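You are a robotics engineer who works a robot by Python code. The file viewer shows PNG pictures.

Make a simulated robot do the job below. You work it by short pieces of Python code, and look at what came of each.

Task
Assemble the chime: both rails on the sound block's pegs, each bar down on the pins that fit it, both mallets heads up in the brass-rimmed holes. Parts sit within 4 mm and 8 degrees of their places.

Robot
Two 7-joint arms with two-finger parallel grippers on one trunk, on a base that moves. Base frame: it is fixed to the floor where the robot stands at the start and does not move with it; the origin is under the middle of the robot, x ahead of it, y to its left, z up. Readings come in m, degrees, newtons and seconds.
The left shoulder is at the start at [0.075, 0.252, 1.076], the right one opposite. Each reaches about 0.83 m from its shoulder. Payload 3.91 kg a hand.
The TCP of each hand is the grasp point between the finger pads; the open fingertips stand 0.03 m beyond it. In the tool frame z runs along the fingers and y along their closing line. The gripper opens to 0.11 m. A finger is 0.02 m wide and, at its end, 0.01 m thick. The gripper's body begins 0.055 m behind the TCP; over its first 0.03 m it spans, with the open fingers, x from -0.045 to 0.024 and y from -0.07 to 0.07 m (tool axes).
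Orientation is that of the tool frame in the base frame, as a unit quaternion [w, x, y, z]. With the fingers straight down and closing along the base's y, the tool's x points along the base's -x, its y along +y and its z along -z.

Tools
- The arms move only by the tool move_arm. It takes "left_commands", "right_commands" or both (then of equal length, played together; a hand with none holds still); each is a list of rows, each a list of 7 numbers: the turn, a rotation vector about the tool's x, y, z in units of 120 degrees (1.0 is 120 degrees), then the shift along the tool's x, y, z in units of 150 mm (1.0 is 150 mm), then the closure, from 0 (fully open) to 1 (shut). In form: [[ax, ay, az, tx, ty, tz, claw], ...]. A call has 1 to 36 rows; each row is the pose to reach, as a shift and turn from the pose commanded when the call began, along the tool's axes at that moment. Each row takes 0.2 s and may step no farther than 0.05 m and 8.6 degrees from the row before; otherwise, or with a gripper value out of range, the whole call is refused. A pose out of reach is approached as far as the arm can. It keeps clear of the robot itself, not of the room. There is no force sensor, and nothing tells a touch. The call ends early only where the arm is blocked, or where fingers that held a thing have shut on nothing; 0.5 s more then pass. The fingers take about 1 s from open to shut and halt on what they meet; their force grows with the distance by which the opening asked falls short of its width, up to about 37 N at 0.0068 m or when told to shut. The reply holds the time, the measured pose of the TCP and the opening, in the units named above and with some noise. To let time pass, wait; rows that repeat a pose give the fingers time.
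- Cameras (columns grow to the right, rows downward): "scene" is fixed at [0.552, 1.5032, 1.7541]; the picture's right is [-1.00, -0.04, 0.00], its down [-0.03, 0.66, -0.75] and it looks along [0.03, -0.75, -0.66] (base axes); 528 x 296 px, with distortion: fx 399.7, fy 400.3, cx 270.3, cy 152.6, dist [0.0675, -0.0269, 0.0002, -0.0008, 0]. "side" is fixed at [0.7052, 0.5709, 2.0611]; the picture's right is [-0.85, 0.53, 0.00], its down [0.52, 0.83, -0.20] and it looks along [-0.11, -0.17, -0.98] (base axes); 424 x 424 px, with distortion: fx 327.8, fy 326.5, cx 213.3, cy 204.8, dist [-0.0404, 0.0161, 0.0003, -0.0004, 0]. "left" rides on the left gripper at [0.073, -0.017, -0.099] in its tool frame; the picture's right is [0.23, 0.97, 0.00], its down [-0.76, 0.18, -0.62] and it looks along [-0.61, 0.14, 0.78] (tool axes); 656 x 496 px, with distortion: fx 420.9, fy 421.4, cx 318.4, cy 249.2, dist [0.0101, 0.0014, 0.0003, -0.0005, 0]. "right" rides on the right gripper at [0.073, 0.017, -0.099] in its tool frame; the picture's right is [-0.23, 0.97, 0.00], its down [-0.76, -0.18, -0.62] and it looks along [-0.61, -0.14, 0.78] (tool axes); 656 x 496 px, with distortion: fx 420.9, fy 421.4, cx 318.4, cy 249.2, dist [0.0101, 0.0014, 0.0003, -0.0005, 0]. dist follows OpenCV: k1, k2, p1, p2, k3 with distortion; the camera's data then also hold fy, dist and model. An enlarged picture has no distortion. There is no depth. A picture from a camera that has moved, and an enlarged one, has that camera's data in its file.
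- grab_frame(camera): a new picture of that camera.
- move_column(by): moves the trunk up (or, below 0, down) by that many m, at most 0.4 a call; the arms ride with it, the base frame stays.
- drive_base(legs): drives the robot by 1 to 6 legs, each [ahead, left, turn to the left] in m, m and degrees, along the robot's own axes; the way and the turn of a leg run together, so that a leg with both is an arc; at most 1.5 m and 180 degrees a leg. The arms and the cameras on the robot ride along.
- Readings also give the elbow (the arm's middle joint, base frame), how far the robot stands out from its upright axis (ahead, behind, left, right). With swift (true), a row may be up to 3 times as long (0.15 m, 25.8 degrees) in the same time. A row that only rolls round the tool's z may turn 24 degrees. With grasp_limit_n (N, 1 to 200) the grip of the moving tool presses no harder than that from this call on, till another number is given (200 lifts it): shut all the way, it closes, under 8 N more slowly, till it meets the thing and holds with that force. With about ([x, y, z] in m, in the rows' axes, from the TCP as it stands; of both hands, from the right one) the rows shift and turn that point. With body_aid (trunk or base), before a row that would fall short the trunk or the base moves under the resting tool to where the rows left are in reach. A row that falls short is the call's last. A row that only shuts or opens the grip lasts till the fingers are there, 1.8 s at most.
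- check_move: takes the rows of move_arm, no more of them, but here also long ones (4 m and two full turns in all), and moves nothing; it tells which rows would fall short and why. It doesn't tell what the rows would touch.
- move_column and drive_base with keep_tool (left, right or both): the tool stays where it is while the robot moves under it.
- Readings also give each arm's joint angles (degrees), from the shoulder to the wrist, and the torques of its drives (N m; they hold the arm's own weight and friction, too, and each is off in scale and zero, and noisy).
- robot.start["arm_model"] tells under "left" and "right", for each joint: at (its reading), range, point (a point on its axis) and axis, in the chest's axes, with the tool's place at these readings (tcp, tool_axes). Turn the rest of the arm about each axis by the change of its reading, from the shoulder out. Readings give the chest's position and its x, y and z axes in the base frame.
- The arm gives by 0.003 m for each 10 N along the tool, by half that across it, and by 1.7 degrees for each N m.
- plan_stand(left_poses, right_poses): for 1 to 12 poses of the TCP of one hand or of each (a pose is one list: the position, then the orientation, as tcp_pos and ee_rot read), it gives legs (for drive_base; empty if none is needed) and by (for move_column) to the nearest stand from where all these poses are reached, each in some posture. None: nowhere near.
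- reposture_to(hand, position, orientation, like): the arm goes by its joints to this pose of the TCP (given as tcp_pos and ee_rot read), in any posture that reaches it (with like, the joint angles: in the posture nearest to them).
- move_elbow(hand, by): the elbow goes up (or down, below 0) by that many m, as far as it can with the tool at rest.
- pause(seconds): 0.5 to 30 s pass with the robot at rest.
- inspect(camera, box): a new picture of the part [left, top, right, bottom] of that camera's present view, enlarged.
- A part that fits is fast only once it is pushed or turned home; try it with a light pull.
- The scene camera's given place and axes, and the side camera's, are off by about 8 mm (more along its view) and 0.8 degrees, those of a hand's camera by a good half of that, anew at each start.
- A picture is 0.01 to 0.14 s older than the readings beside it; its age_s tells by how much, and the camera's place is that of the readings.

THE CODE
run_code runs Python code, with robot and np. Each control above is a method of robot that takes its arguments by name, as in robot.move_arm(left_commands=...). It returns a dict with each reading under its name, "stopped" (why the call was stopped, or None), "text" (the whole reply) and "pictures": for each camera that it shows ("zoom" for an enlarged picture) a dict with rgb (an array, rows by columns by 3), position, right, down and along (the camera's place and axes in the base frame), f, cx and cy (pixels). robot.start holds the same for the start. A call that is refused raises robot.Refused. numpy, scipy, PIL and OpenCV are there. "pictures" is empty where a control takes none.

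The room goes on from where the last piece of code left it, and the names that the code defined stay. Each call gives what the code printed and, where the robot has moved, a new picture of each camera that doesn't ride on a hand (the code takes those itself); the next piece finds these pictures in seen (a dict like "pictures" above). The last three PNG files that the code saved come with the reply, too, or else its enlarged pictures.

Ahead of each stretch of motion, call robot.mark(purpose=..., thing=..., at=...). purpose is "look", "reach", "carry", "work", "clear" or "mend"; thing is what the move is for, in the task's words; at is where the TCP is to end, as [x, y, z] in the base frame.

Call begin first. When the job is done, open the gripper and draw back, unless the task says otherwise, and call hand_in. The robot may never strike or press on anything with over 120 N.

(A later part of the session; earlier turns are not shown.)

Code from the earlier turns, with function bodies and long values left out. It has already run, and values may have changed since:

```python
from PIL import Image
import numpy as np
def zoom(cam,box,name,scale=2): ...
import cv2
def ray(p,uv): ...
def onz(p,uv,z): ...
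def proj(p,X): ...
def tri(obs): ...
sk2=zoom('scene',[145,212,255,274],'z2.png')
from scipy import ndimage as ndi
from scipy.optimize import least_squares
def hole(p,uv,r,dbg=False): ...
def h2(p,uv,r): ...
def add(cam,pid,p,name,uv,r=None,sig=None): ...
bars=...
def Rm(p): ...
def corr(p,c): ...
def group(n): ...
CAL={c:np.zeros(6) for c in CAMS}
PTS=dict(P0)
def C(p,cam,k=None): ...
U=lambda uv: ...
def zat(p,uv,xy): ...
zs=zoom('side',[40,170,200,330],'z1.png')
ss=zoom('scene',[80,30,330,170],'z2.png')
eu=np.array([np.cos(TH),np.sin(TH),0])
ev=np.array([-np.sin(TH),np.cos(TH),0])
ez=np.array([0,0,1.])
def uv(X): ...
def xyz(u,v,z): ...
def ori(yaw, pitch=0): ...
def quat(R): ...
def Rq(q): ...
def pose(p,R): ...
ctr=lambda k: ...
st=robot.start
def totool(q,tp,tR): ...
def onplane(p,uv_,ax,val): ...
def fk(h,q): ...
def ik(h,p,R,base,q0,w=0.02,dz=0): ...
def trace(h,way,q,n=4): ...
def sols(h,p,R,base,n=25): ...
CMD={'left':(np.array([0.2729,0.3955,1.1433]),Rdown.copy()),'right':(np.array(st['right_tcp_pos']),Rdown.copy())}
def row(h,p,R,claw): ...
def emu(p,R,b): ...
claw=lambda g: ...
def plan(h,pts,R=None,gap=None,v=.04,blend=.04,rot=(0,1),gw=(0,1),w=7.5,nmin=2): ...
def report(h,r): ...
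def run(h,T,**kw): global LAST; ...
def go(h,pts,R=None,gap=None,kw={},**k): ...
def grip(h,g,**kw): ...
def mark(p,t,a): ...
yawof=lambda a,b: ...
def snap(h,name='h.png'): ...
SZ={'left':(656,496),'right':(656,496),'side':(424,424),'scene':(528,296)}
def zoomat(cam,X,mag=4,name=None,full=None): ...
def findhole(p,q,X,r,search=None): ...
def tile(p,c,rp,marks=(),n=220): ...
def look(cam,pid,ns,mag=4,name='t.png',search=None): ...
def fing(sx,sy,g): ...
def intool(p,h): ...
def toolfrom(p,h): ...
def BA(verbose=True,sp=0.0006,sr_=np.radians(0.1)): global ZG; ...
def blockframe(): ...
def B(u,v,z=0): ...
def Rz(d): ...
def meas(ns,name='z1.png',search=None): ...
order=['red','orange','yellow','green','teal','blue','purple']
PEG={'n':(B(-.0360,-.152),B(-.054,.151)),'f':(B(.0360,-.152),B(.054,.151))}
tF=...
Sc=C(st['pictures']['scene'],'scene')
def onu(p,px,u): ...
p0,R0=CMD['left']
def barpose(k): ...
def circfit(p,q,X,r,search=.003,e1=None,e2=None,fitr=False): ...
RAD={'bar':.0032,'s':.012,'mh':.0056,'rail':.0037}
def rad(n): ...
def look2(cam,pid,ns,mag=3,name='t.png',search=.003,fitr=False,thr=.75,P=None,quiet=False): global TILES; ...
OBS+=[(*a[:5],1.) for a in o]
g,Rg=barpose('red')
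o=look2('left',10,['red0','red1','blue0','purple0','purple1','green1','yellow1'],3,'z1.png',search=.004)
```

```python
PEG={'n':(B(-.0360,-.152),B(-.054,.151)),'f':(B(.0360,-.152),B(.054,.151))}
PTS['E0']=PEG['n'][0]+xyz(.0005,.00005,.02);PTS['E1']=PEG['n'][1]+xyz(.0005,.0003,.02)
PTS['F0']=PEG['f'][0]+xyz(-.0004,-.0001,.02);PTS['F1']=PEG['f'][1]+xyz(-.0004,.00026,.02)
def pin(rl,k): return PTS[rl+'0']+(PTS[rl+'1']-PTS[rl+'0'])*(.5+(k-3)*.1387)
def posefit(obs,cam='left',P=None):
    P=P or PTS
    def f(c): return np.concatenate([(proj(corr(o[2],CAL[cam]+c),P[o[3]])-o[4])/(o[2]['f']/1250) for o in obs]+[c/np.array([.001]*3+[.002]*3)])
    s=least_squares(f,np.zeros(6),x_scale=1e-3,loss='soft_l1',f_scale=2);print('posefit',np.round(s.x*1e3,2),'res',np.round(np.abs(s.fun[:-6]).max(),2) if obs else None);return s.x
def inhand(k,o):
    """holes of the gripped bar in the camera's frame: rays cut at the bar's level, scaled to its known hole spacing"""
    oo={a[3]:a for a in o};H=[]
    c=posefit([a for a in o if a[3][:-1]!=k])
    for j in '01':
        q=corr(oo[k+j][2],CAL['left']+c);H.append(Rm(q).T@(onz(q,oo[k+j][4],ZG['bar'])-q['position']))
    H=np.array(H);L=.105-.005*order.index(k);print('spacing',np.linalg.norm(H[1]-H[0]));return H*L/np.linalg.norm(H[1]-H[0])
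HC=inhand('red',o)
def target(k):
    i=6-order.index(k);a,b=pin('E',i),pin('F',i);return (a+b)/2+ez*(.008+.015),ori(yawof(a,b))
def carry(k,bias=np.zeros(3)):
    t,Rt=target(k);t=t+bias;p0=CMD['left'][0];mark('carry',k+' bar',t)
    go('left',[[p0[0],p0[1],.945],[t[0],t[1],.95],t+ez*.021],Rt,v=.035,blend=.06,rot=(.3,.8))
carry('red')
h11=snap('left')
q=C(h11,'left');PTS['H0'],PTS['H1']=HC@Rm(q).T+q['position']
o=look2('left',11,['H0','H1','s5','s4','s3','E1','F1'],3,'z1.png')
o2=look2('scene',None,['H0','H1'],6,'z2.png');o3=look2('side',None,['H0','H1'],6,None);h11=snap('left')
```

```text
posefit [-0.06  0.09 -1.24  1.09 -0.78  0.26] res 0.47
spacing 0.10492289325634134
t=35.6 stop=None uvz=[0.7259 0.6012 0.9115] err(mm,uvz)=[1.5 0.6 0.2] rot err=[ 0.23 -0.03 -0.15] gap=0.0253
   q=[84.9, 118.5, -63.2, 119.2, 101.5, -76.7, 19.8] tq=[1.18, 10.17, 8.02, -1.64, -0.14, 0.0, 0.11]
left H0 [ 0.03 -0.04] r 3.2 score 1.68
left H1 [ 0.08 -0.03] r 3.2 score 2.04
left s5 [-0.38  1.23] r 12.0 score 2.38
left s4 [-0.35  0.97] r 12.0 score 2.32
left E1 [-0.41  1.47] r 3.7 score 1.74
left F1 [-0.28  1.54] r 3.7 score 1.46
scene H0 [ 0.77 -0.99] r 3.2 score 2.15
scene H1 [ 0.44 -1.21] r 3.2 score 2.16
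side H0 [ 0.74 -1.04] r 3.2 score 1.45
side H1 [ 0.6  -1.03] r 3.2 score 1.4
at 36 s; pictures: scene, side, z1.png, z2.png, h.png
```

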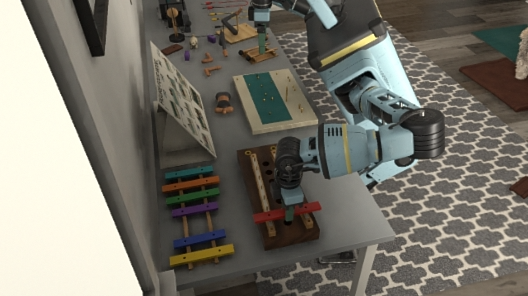

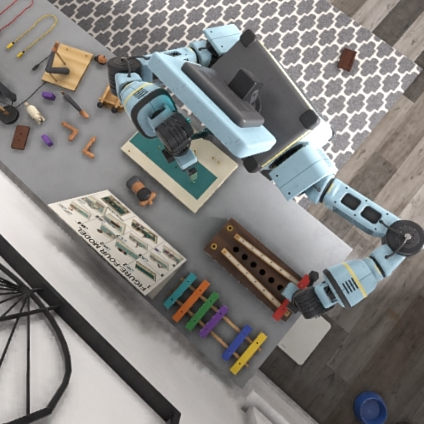

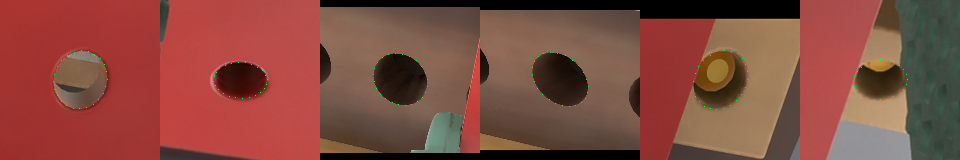

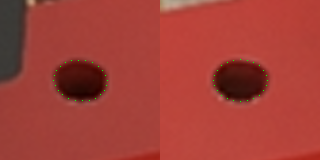

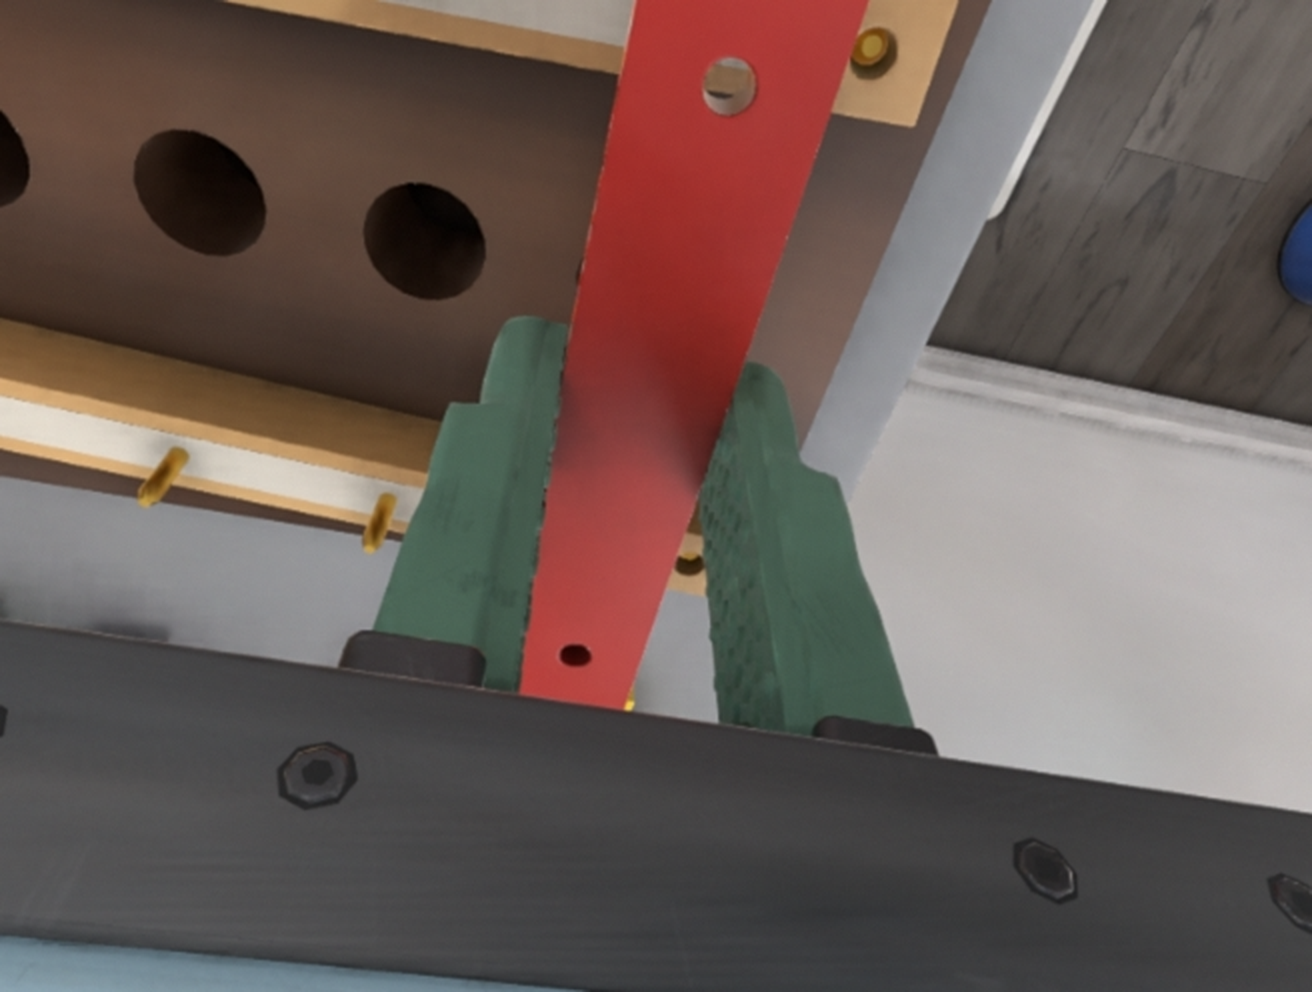

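```python
def offsets(k,name='z1.png'):
    i=6-order.index(k);full=robot.grab_frame(camera='left')['pictures']['left'];q=C(full,'left')
    PTS['H0'],PTS['H1']=HC@Rm(q).T+q['position'];T=[]
    ns=[f's{j}' for j in(i-1,i-2) if j>=0]+(['E1'] if i==6 else [])+(['E0','F0'] if i<2 else [])+(['mh0','mh1'] if i<2 else [])
    o=look2('left',None,['H0','H1']+ns,3,None,thr=1.3);T+=TILES
    o2=look2('scene',None,['H0','H1'],6,None,thr=1.2,search=.004);T+=TILES
    o3=look2('side',None,['H0','H1'],6,None,thr=1.0,search=.004);T+=TILES
    Image.fromarray(np.hstack(T)).save(name)
    q=corr(full,CAL['left']+posefit([a for a in o if a[3][0]!='H']));Hh=HC@Rm(q).T+q['position']
    pins=np.array([pin('E',i),pin('F',i)])+ez*.008;out={'hand':Hh-pins}
    for j in(0,1):
        print(f'H{j} hand',np.round(uv(Hh[j]-pins[j])*1e3,2),end='  ')
        L=[(C(a[2],a[0]),a[4]) for a in o2+o3 if a[3]==f'H{j}']
        if len(L)==2:
            X,e=tri(L);print('tri',np.round(uv(X-pins[j])*1e3,2),round(e[0]*1e3,2))
            if e[0]<.0004: out[j]=X-pins[j]
        elif L: print('one',np.round(uv(onz(*L[0],Hh[j][2])-pins[j])*1e3,2))
        else: print()
    return out
def lower(k,D):
    D=np.array(D);d=D.mean(0);L=.105-.005*order.index(k);dyaw=np.degrees((D[1]-D[0])@ev/L)
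    p0,R0=CMD['left'];t=p0-d;print('correct',np.round(uv(d)*1e3,2),round(dyaw,2))
    mark('carry',k+' bar',t)
    R=Rz(-dyaw)@R0
    run('left',[(t+ez*z,R,0) for z in(.019,.0165,.013,.008,.003,-.001,-.0025)])
    return t
D=offsets('red')
t=lower('red',[D[0],D[1]])
D=offsets('red')
a=zoomat('scene',t-ez*.02,5,'z2.png')
```

```text
left H0 [ 0.03 -0.04] r 3.2 score 1.69
left H1 [ 0.08 -0.03] r 3.2 score 2.04
left s5 [-0.38  1.23] r 12.0 score 2.36
left s4 [-0.36  0.97] r 12.0 score 2.32
left E1 [-0.41  1.47] r 3.7 score 1.73
scene H0 [ 0.77 -0.99] r 3.2 score 2.15
scene H1 [ 0.44 -1.21] r 3.2 score 2.15
side H0 [ 0.74 -1.03] r 3.2 score 1.45
side H1 [ 0.6  -1.05] r 3.2 score 1.4
posefit [-1.31 -0.22  0.56 -0.33  0.06 -0.92] res 0.56
H0 hand [ 1.86  0.99 22.19]  tri [ 2.1   1.23 22.72] 0.01
H1 hand [ 2.78  1.15 22.3 ]  tri [ 2.82  1.27 23.01] 0.07
correct [ 2.46  1.25 22.87] 0.02
t=37.2 stop=None uvz=[0.7228 0.6002 0.8912] err(mm,uvz)=[0.9 0.9 5.3] rot err=[ 0.23 -0.03 -0.13] gap=0.0253
   q=[85.0, 117.9, -66.8, 119.8, 99.3, -73.5, 20.5] tq=[-0.75, 7.54, 5.04, -1.19, -0.04, 0.01, 0.08]
left H0 [ 0.11 -0.01] r 3.2 score 1.69
left H1 [ 0.07 -0.05] r 3.2 score 1.63
left s5 [-1.23 -0.76] r 12.0 score 2.31
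left s4 [-1.16 -1.05] r 12.0 score 2.35
left E1 [-1.47 -0.66] r 3.7 score 1.97
scene H0 [1.58 1.01] r 3.2 score 1.57
scene H1 [1.42 0.7 ] r 3.2 score 1.77
side H0 [1.59 1.03] r 3.2 score 1.52
side H1 [1.49 0.29] r 3.2 score 1.64
posefit [ 0.34  0.96  1.34 -0.38  0.16  1.1 ] res 0.65
H0 hand [-0.9   0.01  0.47]  tri [-0.81  0.27  0.92] 0.0
H1 hand [0.02 0.12 0.67]  tri [-0.07 -0.19  0.69] 0.06
at 37 s; pictures: scene, side, z1.png, z2.png
```

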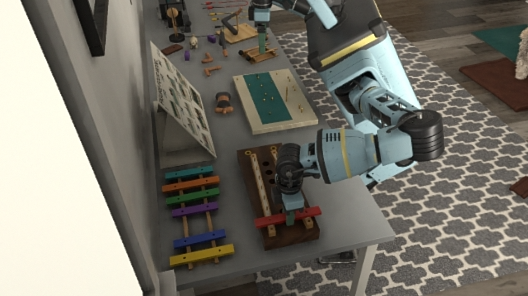

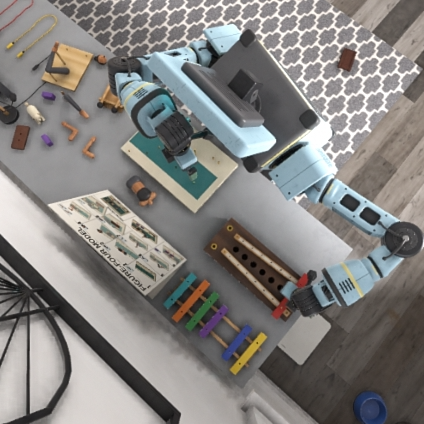

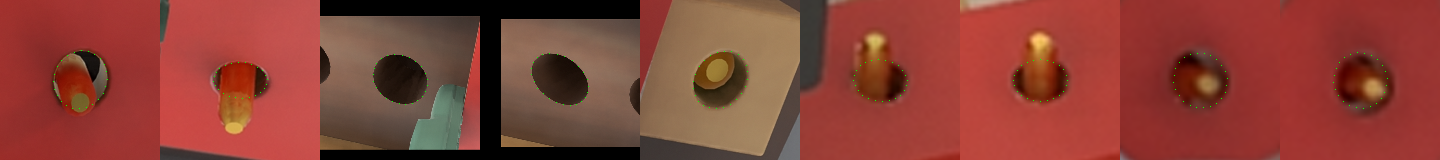

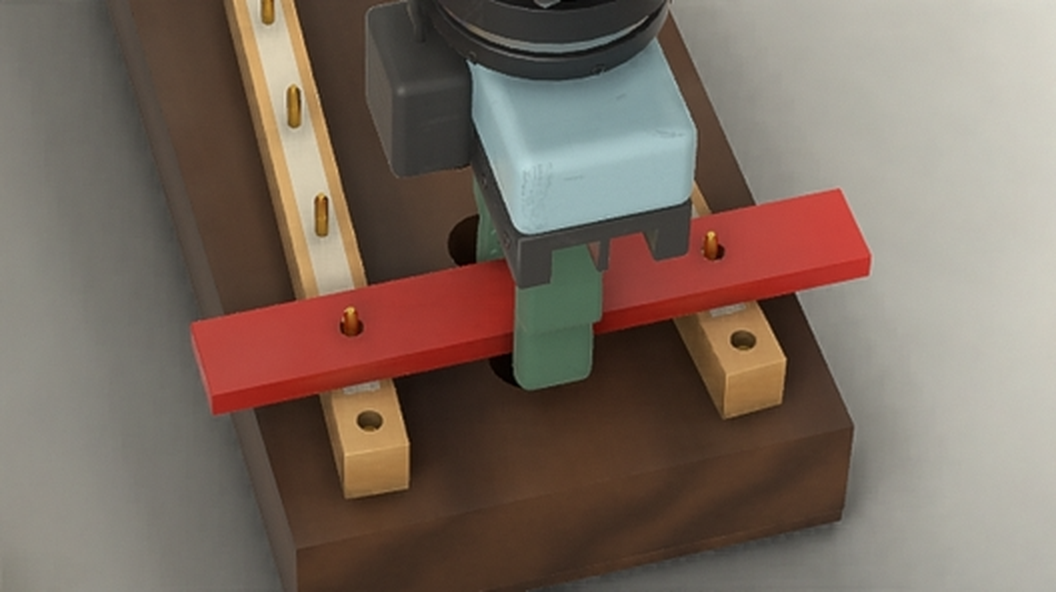

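```python
left_on_rack=order[1:]
def lower(k,D):
    D=np.array(D);d=D.mean(0)-ez*.0007;L=.105-.005*order.index(k);dyaw=np.degrees((D[1]-D[0])@ev/L)
    p0,R0=CMD['left'];t=p0-d;print('correct',np.round(uv(d)*1e3,2),round(dyaw,2))
    mark('carry',k+' bar',t)
    R=Rz(-dyaw)@R0
    run('left',[(t+ez*z,R,0) for z in(.0185,.016,.0125,.008,.003,-.001,-.0025)])
    return t
def release_and_reach(prev,k,side=0.,gap=.04):
    p0,R0=CMD['left'];mark('clear',prev+' bar',p0+ez*.05)
    run('left',[(p0+ez*.002,R0,.032)])
    g,Rg=barpose(k);g=g+ev*side;mark('reach',k+' bar',g)
    r=go('left',[[p0[0],p0[1],.955],[g[0],g[1],.945],g+ez*.035],Rg,gap,v=.04,blend=.045,rot=(.3,.8),gw=(.3,.5))
    print('elbow',uv(r['left_elbow']))
    ns=[b+j for b in left_on_rack for j in '01']
    return look2('left',None,ns,3,'z1.png',search=.004,thr=1.3)
o=release_and_reach('red','orange');h=snap('left')
```

```text
t=37.9 stop=None uvz=[0.7225 0.6    0.8887] err(mm,uvz)=[0.6 0.6 0.8] rot err=[ 0.23 -0.03 -0.13] gap=0.0324
   q=[84.9, 117.8, -67.0, 120.0, 99.1, -73.2, 20.6] tq=[1.71, 10.71, 7.47, -1.05, -0.1, 0.03, 0.09]
t=41.2 stop=None uvz=[0.9707 0.3485 0.8687] err(mm,uvz)=[-1.7  1.  -1.3] rot err=[ 0.24  0.08 -0.25] gap=0.0402
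   q=[102.7, 51.5, -63.2, 79.6, 76.2, -99.6, 40.7] tq=[15.61, 4.36, 8.19, 1.79, 0.02, -0.04, 0.07]
elbow [0.7224 0.5241 1.0151]
left orange0 [-0.36 -0.47] r 3.2 score 1.86
left orange1 [-0.23 -0.42] r 3.2 score 1.58
left green0 [-0.42 -0.45] r 3.2 score 1.46
left green1 [ 3.98 -2.94] r 3.2 score 0.45
left teal0 [-0.3  -0.59] r 3.2 score 1.34
left teal1 [-0.27 -0.38] r 3.2 score 1.61
left purple0 [-0.57 -0.38] r 3.2 score 1.9
left purple1 [-0.42 -0.25] r 3.2 score 1.76
at 41 s; pictures: scene, side, z1.png, h.png
```

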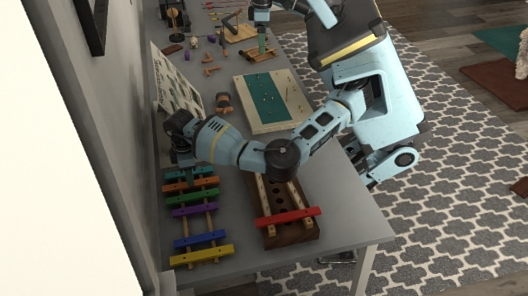

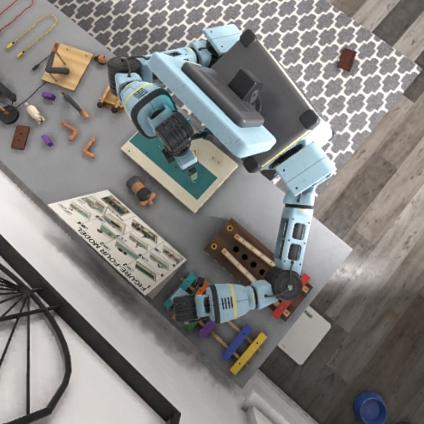

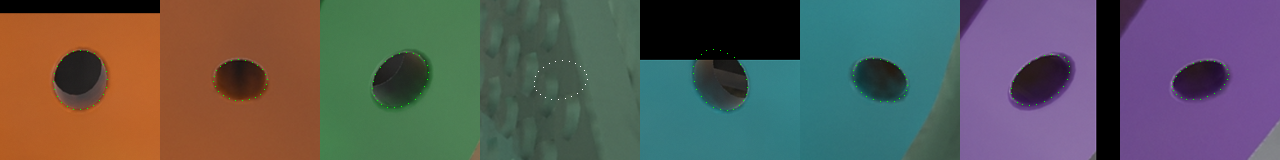

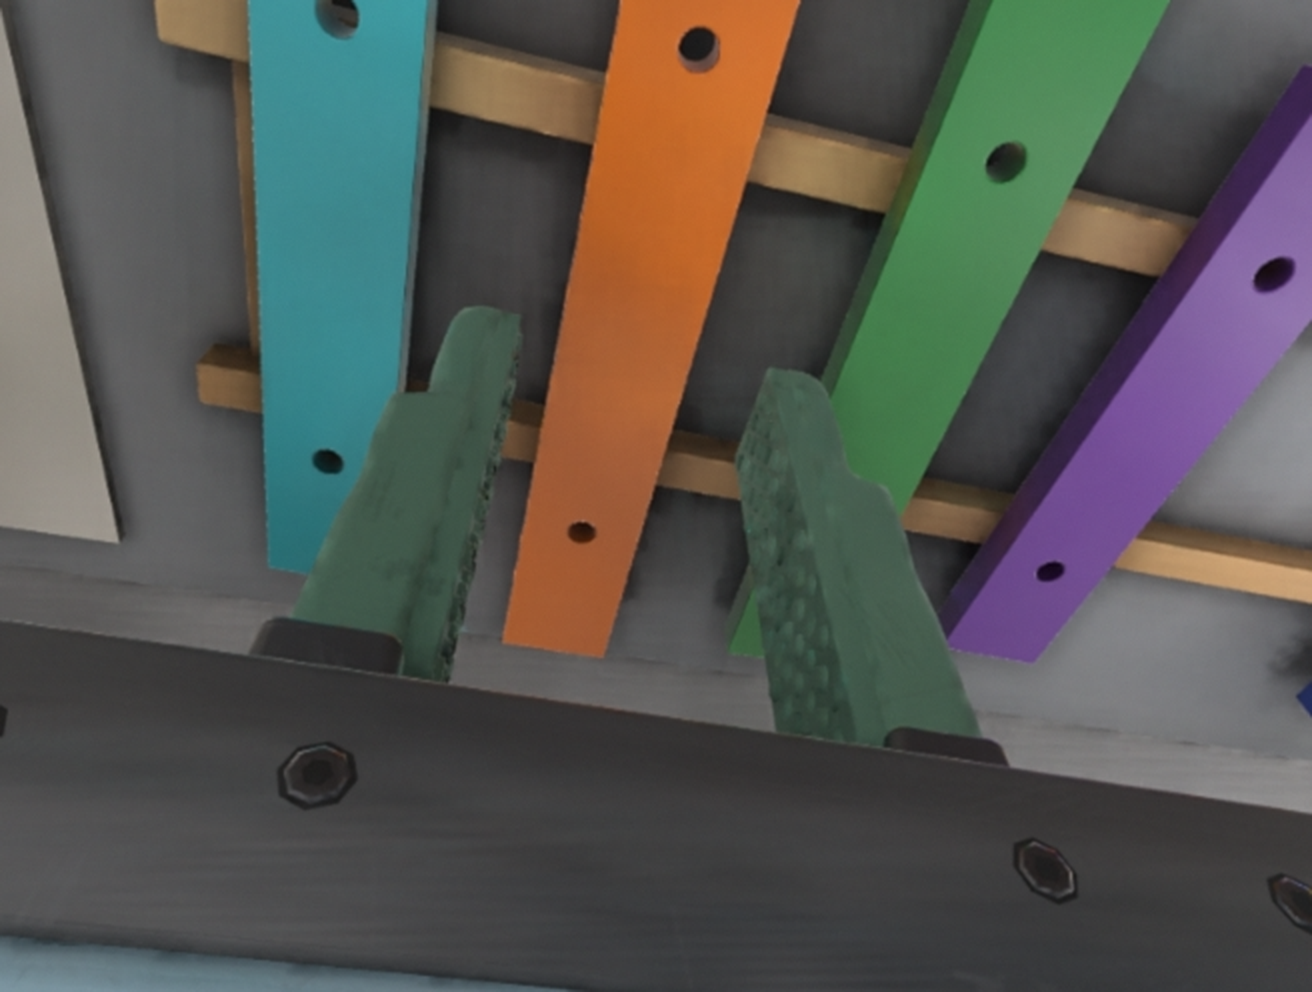

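```python
def pick(k,side=0.):
    global HC
    g,Rg=barpose(k);g=g+ev*side;mark('reach',k+' bar',g)
    go('left',[g],Rg,v=.02);r=grip('left',0);print('elbow',uv(r['left_elbow']))
    assert .022<r['left_finger_gap']<.027
    P=dict(PTS)
    for j in '01': P[k+j]=PTS[k+j]+ev*side
    o=look2('left',None,[b+j for b in left_on_rack for j in '01'],3,'z0.png',search=.004,thr=1.3,P=P,quiet=True)
    HC=inhand(k,o);left_on_rack.remove(k)
BIAS=xyz(-.002,-.001,-.001)
pick('orange');carry('orange',BIAS);D=offsets('orange')
```

```text
t=42.1 stop=None uvz=[0.9721 0.3486 0.8328] err(mm,uvz)=[-0.3  1.1 -2.2] rot err=[ 0.13  0.1  -0.13] gap=0.0402
   q=[99.3, 51.1, -63.6, 78.8, 74.6, -95.9, 40.1] tq=[16.44, 4.08, 8.1, 1.48, -0.1, -0.08, 0.06]
t=42.6 stop=None uvz=[0.9724 0.3484 0.8332] err(mm,uvz)=[-0.   1.  -1.8] rot err=[ 0.13  0.1  -0.13] gap=0.0251
   q=[99.3, 51.1, -63.6, 78.7, 74.6, -95.9, 40.1] tq=[15.92, 4.49, 8.04, 1.68, -0.08, -0.06, 0.07]
elbow [0.7208 0.5242 1.0002]
posefit [ 0.36  0.71 -0.15 -1.11 -0.65  0.23] res 0.39
spacing 0.09983272648467517
t=46.0 stop=None uvz=[0.7213 0.5585 0.9097] err(mm,uvz)=[-1.   1.  -0.6] rot err=[ 0.13  0.1  -0.03] gap=0.0251
   q=[97.8, 113.6, -69.0, 125.5, 96.9, -84.1, 29.7] tq=[2.18, 7.32, 8.31, -0.87, -0.04, -0.15, 0.1]
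left H0 [-0.02  0.01] r 3.2 score 1.55
left H1 [-0.01 -0.05] r 3.2 score 2.06
left s4 [-0.16 -0.72] r 12.0 score 2.26
left s3 [-0.13 -0.38] r 12.0 score 2.3
scene H0 [0.04 0.32] r 3.2 score 2.3
scene H1 [0.04 0.28] r 3.2 score 2.29
side H0 [0.37 1.14] r 3.2 score 1.71
side H1 [0.57 0.77] r 3.2 score 1.87
posefit [ 0.78  0.44 -0.67 -0.13  0.11  0.15] res 0.56
H0 hand [-2.98  0.48 21.01]  tri [-2.35  0.73 21.01] 0.09
H1 hand [-2.06  0.48 21.04]  tri [-1.45  0.43 20.76] 0.23
at 46 s; pictures: scene, side, z0.png, z1.png
```

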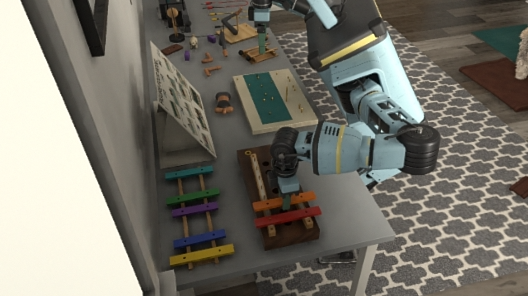

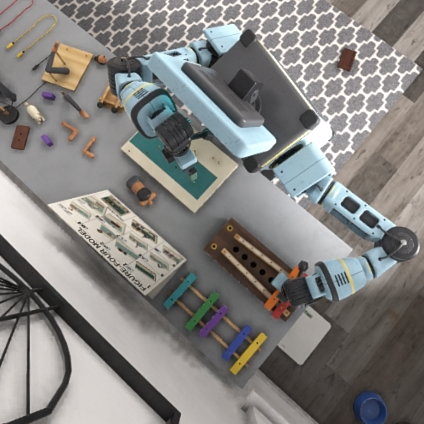

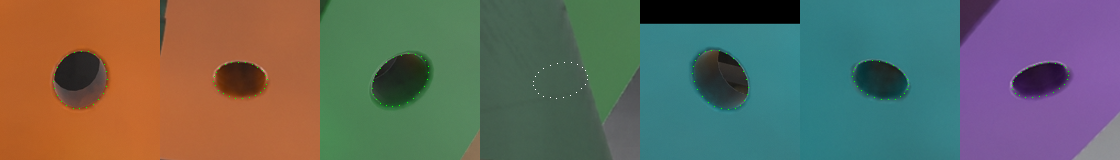

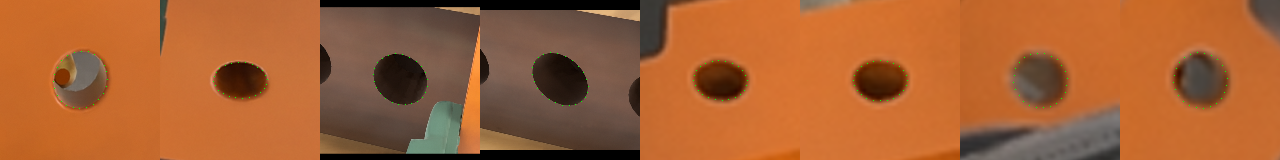

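```python
def best(D): return np.array([D['hand'][j]*.6+D[j]*.4 if j in D else D['hand'][j] for j in(0,1)])
def seat(k,D):
    t=lower(k,best(D));D2=offsets(k,'z2.png');zoomat('scene',t-ez*.02,5,'z3.png')
    return np.abs(best(D2)-[0,0,.0007]).max()<.0018
ok=seat('orange',D);print(ok)
if ok: o=release_and_reach('orange','yellow')
```

```text
correct [-2.27  0.52 20.27] -0.07
t=47.6 stop=None uvz=[0.725  0.5586 0.8896] err(mm,uvz)=[0.4 1.6 2.1] rot err=[ 0.26  0.19 -0.1 ] gap=0.0251
   q=[96.2, 112.8, -71.6, 125.0, 94.8, -80.7, 29.9] tq=[0.65, 6.02, 6.25, -0.67, 0.04, 0.07, 0.02]
left H0 [-0.05 -0.06] r 3.2 score 1.71
left H1 [ 0.09 -0.  ] r 3.2 score 1.43
left s4 [-0.75 -0.82] r 12.0 score 2.19
left s3 [-0.76 -0.37] r 12.0 score 2.32
scene H0 [0.6  0.39] r 3.2 score 1.89
scene H1 [0.43 0.25] r 3.2 score 1.86
side H0 [0.45 1.13] r 3.2 score 1.77
side H1 [0.41 1.01] r 3.2 score 1.68
posefit [ 0.91  0.94 -0.68 -0.36  0.11 -0.08] res 0.55
H0 hand [-0.34  1.08  1.38]  tri [0.21 1.09 0.94] 0.14
H1 hand [0.58 1.15 1.47]  tri [0.95 1.04 1.05] 0.07
True
t=48.4 stop=None uvz=[0.725  0.5585 0.8891] err(mm,uvz)=[ 0.4  1.5 -0.4] rot err=[ 0.13  0.1  -0.1 ] gap=0.032
   q=[96.2, 112.8, -71.6, 125.2, 94.8, -80.6, 29.9] tq=[2.34, 7.67, 7.64, -0.68, -0.05, -0.04, 0.06]
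t=51.0 stop=None uvz=[0.9743 0.6216 0.868 ] err(mm,uvz)=[ 1.4 -0.9 -2. ] rot err=[ 0.21 -0.15 -0.08] gap=0.0401
   q=[100.1, 67.5, -57.1, 55.1, 75.7, -95.8, 0.0] tq=[12.43, 7.16, 6.48, 1.69, -0.08, 0.03, 0.06]
elbow [0.6679 0.5983 1.0324]
left yellow0 [ 1.16 -0.84] r 3.2 score 2.0
left yellow1 [ 0.41 -0.86] r 3.2 score 1.7
left blue0 [ 1.19 -0.68] r 3.2 score 1.53
left blue1 [ 0.47 -0.57] r 3.2 score 1.64
at 51 s; pictures: scene, side, z2.png, z3.png, z1.png
```

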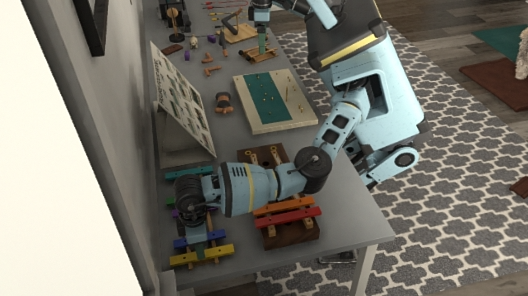

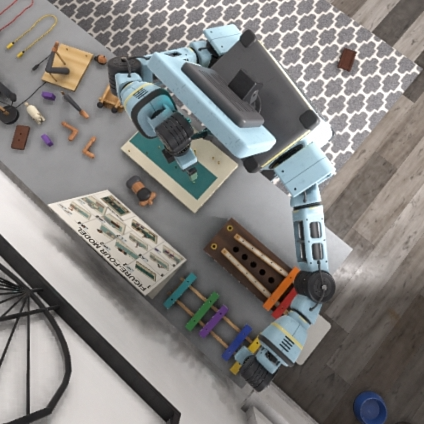

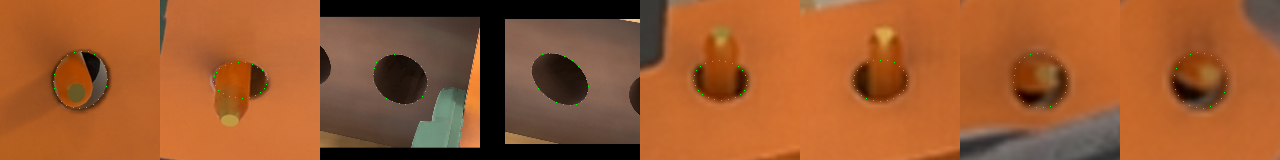

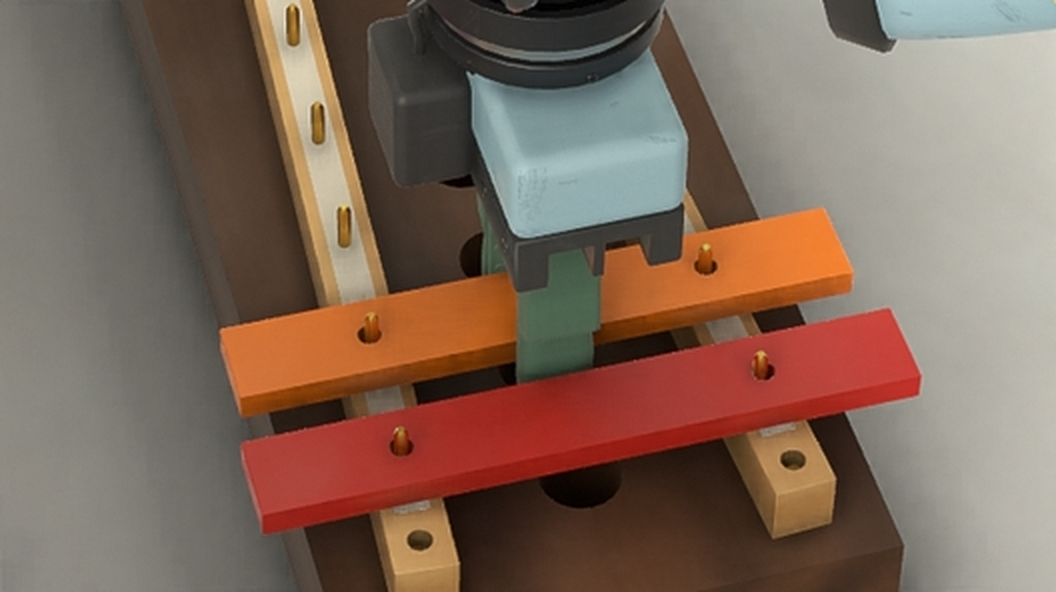

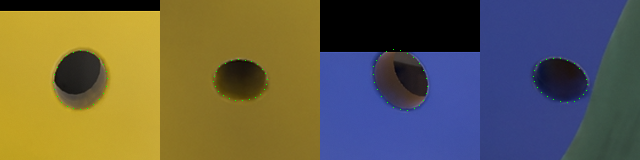

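```python
BIAS=xyz(-.0005,-.001,-.0005)
pick('yellow');carry('yellow',BIAS);D=offsets('yellow')
```

```text
t=51.8 stop=None uvz=[0.9727 0.6219 0.8343] err(mm,uvz)=[-0.1 -0.5 -0.7] rot err=[ 0.21 -0.15 -0.08] gap=0.0401
   q=[95.5, 67.3, -57.0, 54.9, 76.7, -91.4, 0.0] tq=[12.52, 7.83, 6.56, 1.24, -0.11, 0.0, 0.03]
t=52.6 stop=None uvz=[0.9729 0.6218 0.8343] err(mm,uvz)=[ 0.  -0.7 -0.7] rot err=[ 0.21 -0.15 -0.08] gap=0.0249
   q=[95.5, 67.3, -57.0, 54.9, 76.7, -91.4, 0.0] tq=[12.09, 8.75, 6.58, 1.47, 0.0, -0.05, 0.04]
elbow [0.6637 0.5998 1.0243]
posefit [ 0.48  0.51 -0.02 -0.77 -0.53  0.73] res 0.39
spacing 0.09509088327817286
t=55.6 stop=None uvz=[0.7241 0.5149 0.9109] err(mm,uvz)=[ 0.3 -0.6  0.1] rot err=[ 0.23 -0.03 -0.02] gap=0.0249
   q=[95.8, 109.2, -65.1, 129.8, 96.5, -85.2, 38.6] tq=[2.83, 7.46, 7.76, -0.65, -0.09, -0.04, 0.08]
left H0 [0.08 0.01] r 3.2 score 1.69
left H1 [0.16 0.02] r 3.2 score 2.0
left s3 [ 0.18 -0.23] r 12.0 score 2.22
left s2 [ 0.22 -0.21] r 12.0 score 2.35
scene H0 [0.1  0.47] r 3.2 score 2.39
scene H1 [0.04 0.18] r 3.2 score 2.38
side H0 [-0.03  0.4 ] r 3.2 score 1.25
side H1 [0.34 0.59] r 3.2 score 2.25
posefit [ 0.25 -0.08 -0.12  0.07  0.07  0.19] res 0.11
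H0 hand [-0.33 -0.03 21.28]  tri [-0.11  0.15 21.16] 0.06
H1 hand [ 0.58  0.21 20.91]  tri [ 1.02  0.55 21.3 ] 0.12
at 56 s; pictures: scene, side, z0.png, z1.png
```

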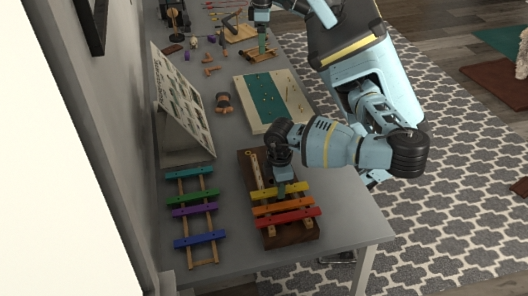

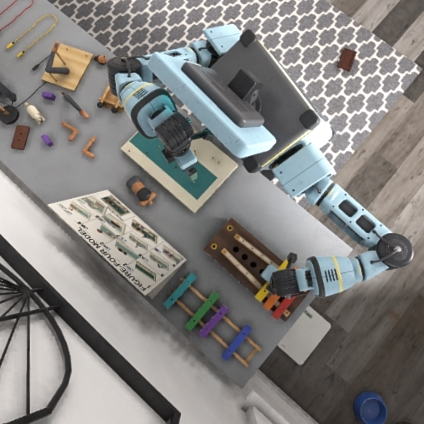

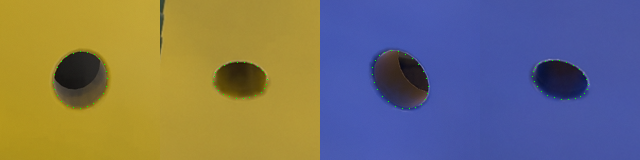

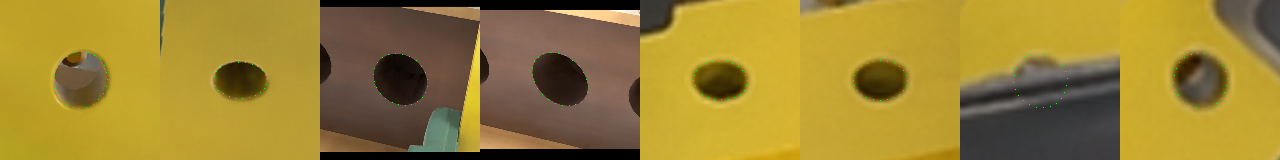

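```python
ok=seat('yellow',D);print(ok)
if ok: o=release_and_reach('yellow','green')
```

```text
correct [ 0.26  0.19 20.45] 0.18
t=57.2 stop=None uvz=[0.7236 0.5162 0.8906] err(mm,uvz)=[0.1 0.9 2.8] rot err=[0.36 0.06 0.17] gap=0.0249
   q=[94.0, 109.2, -67.8, 130.1, 94.0, -81.5, 38.7] tq=[1.06, 6.07, 5.81, -0.8, 0.01, -0.03, 0.06]
left H0 [ 0.06 -0.05] r 3.2 score 1.59
left H1 [0.25 0.07] r 3.2 score 1.45
left s3 [-0.44 -0.4 ] r 12.0 score 2.24
left s2 [-0.46 -0.28] r 12.0 score 2.28
scene H0 [0.55 0.42] r 3.2 score 1.9
scene H1 [0.45 0.23] r 3.2 score 1.91
side H0 [-0.22  0.38] r 3.2 score 1.2
side H1 [0.55 0.61] r 3.2 score 1.96
posefit [ 0.35  0.45 -0.02 -0.24  0.16 -0.12] res 0.14
H0 hand [-1.    0.73  1.12]  tri [-1.14  0.63  0.69] 0.37
H1 hand [-0.09  0.82  0.92]  tri [0.19 0.94 0.97] 0.02
True
t=57.9 stop=None uvz=[0.7224 0.5166 0.8885] err(mm,uvz)=[-1.1  1.4 -1.3] rot err=[0.36 0.06 0.17] gap=0.0324
   q=[93.8, 109.3, -67.9, 130.2, 93.9, -81.3, 38.8] tq=[3.01, 6.93, 7.51, -0.7, -0.03, -0.03, 0.06]
t=60.8 stop=None uvz=[0.9707 0.403  0.8696] err(mm,uvz)=[-1.8  0.5 -0.4] rot err=[ 0.    0.   -0.06] gap=0.0403
   q=[100.4, 56.9, -59.9, 79.2, 76.2, -99.6, 35.5] tq=[14.68, 5.3, 8.19, 1.55, -0.14, 0.04, 0.08]
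elbow [0.7059 0.5514 1.0146]
left green0 [-0.25  0.45] r 3.2 score 1.48
left green1 [-0.02  0.42] r 3.2 score 1.63
left teal1 [-0.39  0.45] r 3.2 score 1.64
left blue1 [0.06 0.86] r 3.2 score 1.76
left purple0 [-0.27  0.62] r 3.2 score 1.75
left purple1 [ 0.69 -0.66] r 3.2 score 0.4
at 61 s; pictures: scene, side, z2.png, z3.png, z1.png
```

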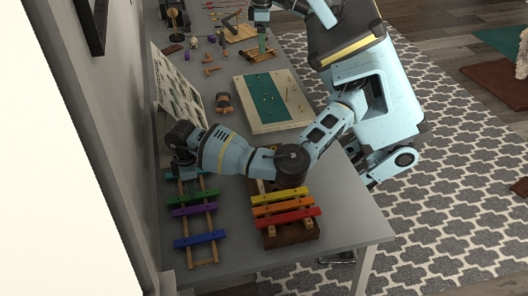

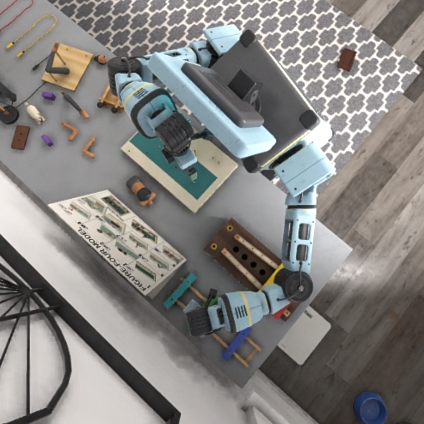

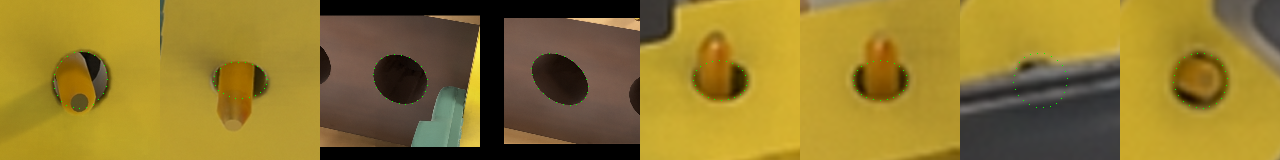

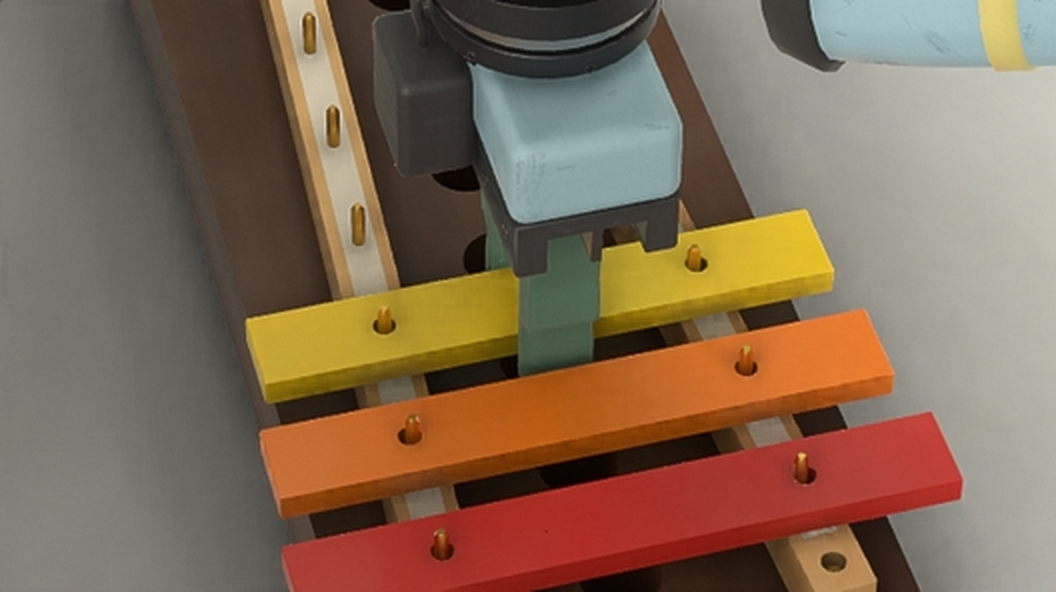

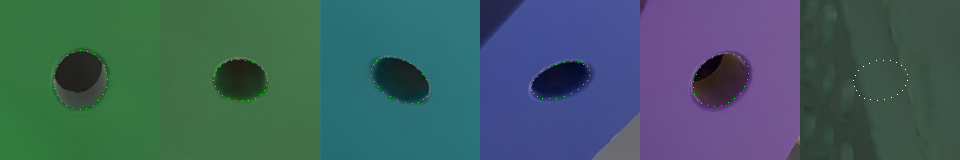

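```python
zc=zoomat('side',xyz(.96,.33,.95),3.3,'w.png');q=C(zc,'side');im=cv2.resize(zc['rgb'],None,fx=2,fy=2,interpolation=cv2.INTER_CUBIC)
def line(im,q,a,b,col,s=2): 
    A,Bb=proj(q,a)*s+(s-1)/2,proj(q,b)*s+(s-1)/2;cv2.line(im,tuple(int(round(x)) for x in A),tuple(int(round(x)) for x in Bb),col,1,cv2.LINE_AA)
Zs=C(zs,'side');Ss=C(ss,'scene')
e=[tri(o)[0] for o in [[(Zs,U((562,658))),(Ss,U((325,308)))],[(Zs,U((776,469))),(Ss,U((571,540)))]]];print([uv(x) for x in e],uv(ctr('teal')))
line(im,q,e[0],e[1],(255,0,0))
p=CMD['left'][0]
for dv in(-.06,-.07): line(im,q,p+xyz(-.1,dv,.09),p+xyz(.06,dv,.09),(255,255,0))
pick('green');carry('green',BIAS);D=offsets('green')
Image.fromarray(im).save('w.png')
```

```text
[array([1.0231, 0.2361, 1.0666]), array([0.8724, 0.2325, 0.8073])] [0.9724 0.2925 0.82  ]
t=61.6 stop=None uvz=[0.971  0.4034 0.8352] err(mm,uvz)=[-1.5  0.9  0.2] rot err=[ 0.    0.   -0.06] gap=0.0403
   q=[96.8, 56.6, -60.2, 78.5, 75.0, -95.6, 35.0] tq=[14.99, 6.18, 8.12, 1.95, -0.12, -0.03, 0.1]
t=62.4 stop=None uvz=[0.9719 0.404  0.8348] err(mm,uvz)=[-0.6  1.5 -0.2] rot err=[ 0.1  -0.13 -0.06] gap=0.0249
   q=[96.8, 56.6, -60.2, 78.4, 75.0, -95.6, 35.0] tq=[14.81, 4.93, 7.9, 1.85, 0.05, -0.06, 0.05]
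elbow [0.7003 0.5529 1.003 ]
posefit [-0.84 -0.57  0.25  0.23 -0.43 -0.22] res 0.07
spacing 0.09045051505799193
t=65.4 stop=None uvz=[0.723  0.4739 0.9095] err(mm,uvz)=[-0.7  0.5 -1.3] rot err=[-0.02 -0.11 -0.12] gap=0.0249
   q=[93.8, 104.3, -60.9, 134.1, 96.0, -86.9, 47.8] tq=[3.81, 7.0, 7.49, -0.88, -0.05, 0.0, 0.03]
left H0 [ 0.07 -0.  ] r 3.2 score 1.59
left H1 [ 0.07 -0.02] r 3.2 score 1.93
left s2 [ 0.01 -0.93] r 12.0 score 2.25
left s1 [ 0.07 -0.82] r 12.0 score 2.24
scene H0 [0.04 0.94] r 3.2 score 2.14
scene H1 [0.02 0.68] r 3.2 score 2.11
side H0 [-4.39 -3.98] r 3.2 score 0.55
side H1 [0.43 1.35] r 3.2 score 1.38
posefit [ 0.86  0.2  -0.15 -0.1   0.34  0.34] res 0.27
H0 hand [-1.31 -0.02 21.39]  one [-1.05  0.25 21.39]
H1 hand [-0.41  0.01 21.54]  tri [ 0.05  0.41 21.96] 0.15
at 65 s; pictures: scene, side, z0.png, z1.png, w.png
```

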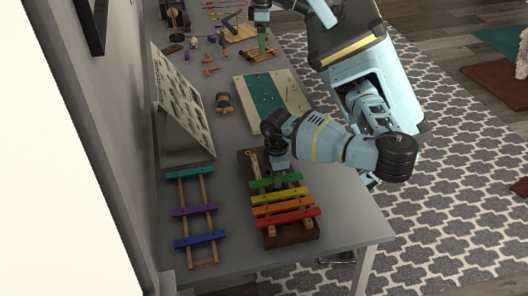

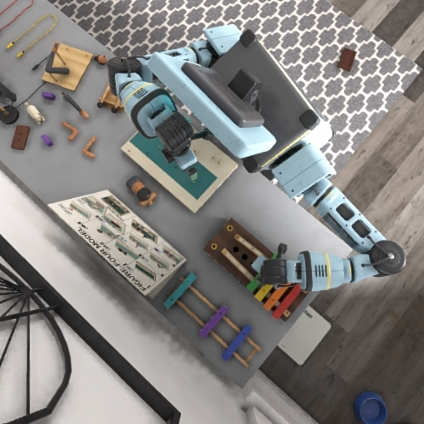

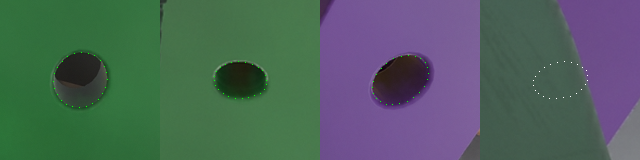

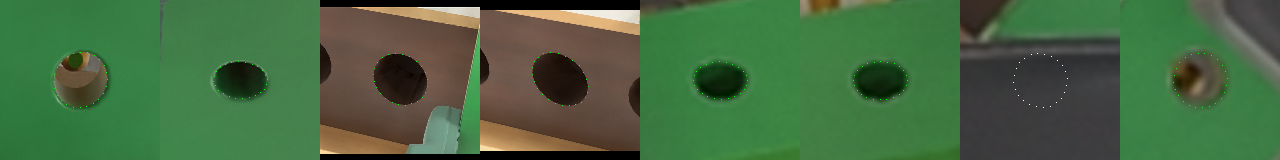

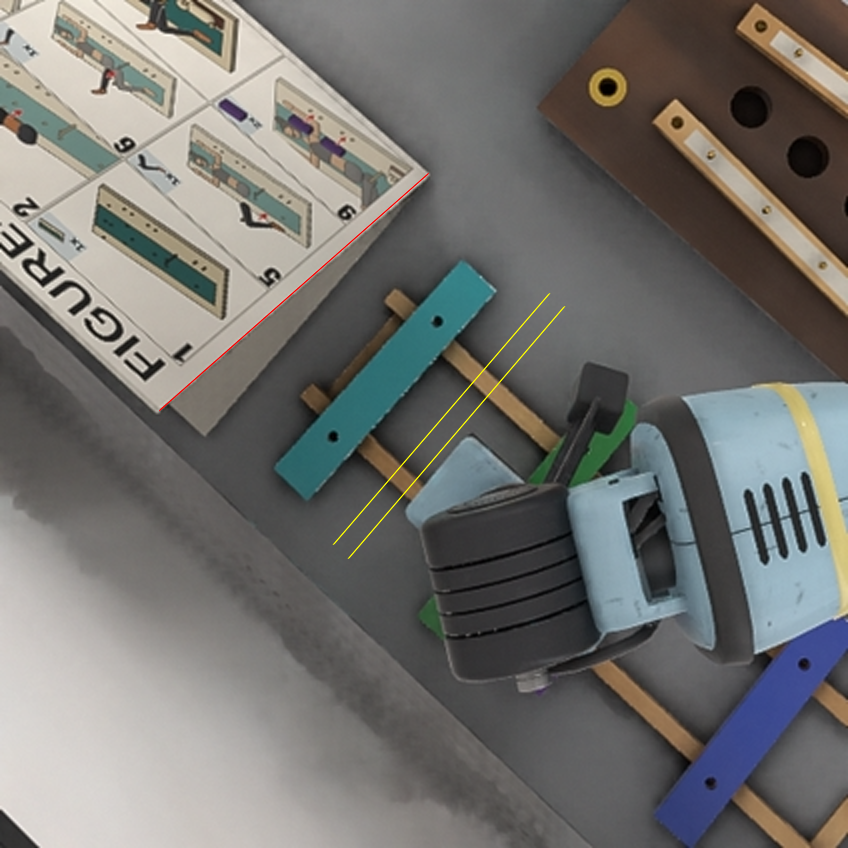

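```python
ok=seat('green',D);print(ok)
if ok: o=release_and_reach('green','teal',side=.012,gap=.06)
zc=zoomat('side',xyz(.96,.3,.95),3.3,'w.png');h=snap('left')
```

```text
correct [-0.77  0.08 20.85] 0.12
t=67.0 stop=None uvz=[0.7236 0.4738 0.8904] err(mm,uvz)=[-0.8  0.5  3. ] rot err=[ 0.1  -0.13  0.01] gap=0.0249
   q=[91.6, 103.9, -63.3, 133.9, 93.1, -83.4, 47.9] tq=[0.89, 6.16, 4.1, -0.31, -0.12, 0.33, 0.06]
left H0 [0.08 0.02] r 3.2 score 1.65
left H1 [ 0.04 -0.02] r 3.2 score 1.38
left s2 [ 0.16 -0.54] r 12.0 score 2.23
left s1 [ 0.22 -0.3 ] r 12.0 score 2.23
scene H0 [-0.43  0.28] r 3.2 score 1.71
scene H1 [-0.48  0.25] r 3.2 score 1.63
side H0 [-4.43 -4.52] r 3.2 score 0.5
side H1 [-0.34  0.45] r 3.2 score 1.79
posefit [ 0.69  0.12 -0.67  0.04  0.02  0.31] res 0.38
H0 hand [0.05 0.27 0.92]  one [0.28 0.5  0.92]
H1 hand [0.95 0.25 1.02]  tri [1.05 0.09 0.63] 0.06
True
t=67.7 stop=None uvz=[0.724  0.4741 0.8876] err(mm,uvz)=[-0.4  0.8 -1.8] rot err=[ 0.1  -0.13  0.01] gap=0.032
   q=[91.4, 103.9, -63.5, 134.0, 92.8, -83.1, 48.0] tq=[3.97, 8.05, 7.16, -0.31, -0.07, 0.0, 0.07]
t=70.7 stop=None uvz=[0.9722 0.3041 0.8686] err(mm,uvz)=[-0.2 -0.4 -1.4] rot err=[ 0.21 -0.15  0.11] gap=0.0602
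   q=[105.7, 47.1, -67.2, 78.9, 77.1, -98.7, 44.3] tq=[16.7, 3.42, 8.06, 1.73, -0.06, 0.03, 0.09]
elbow [0.7376 0.4992 1.0224]
left teal0 [-0.32  0.2 ] r 3.2 score 1.71
left teal1 [-1.43  0.4 ] r 3.2 score 1.61
left purple1 [-1.18 -1.2 ] r 3.2 score 1.78
at 71 s; pictures: scene, side, z1.png, w.png, h.png
```

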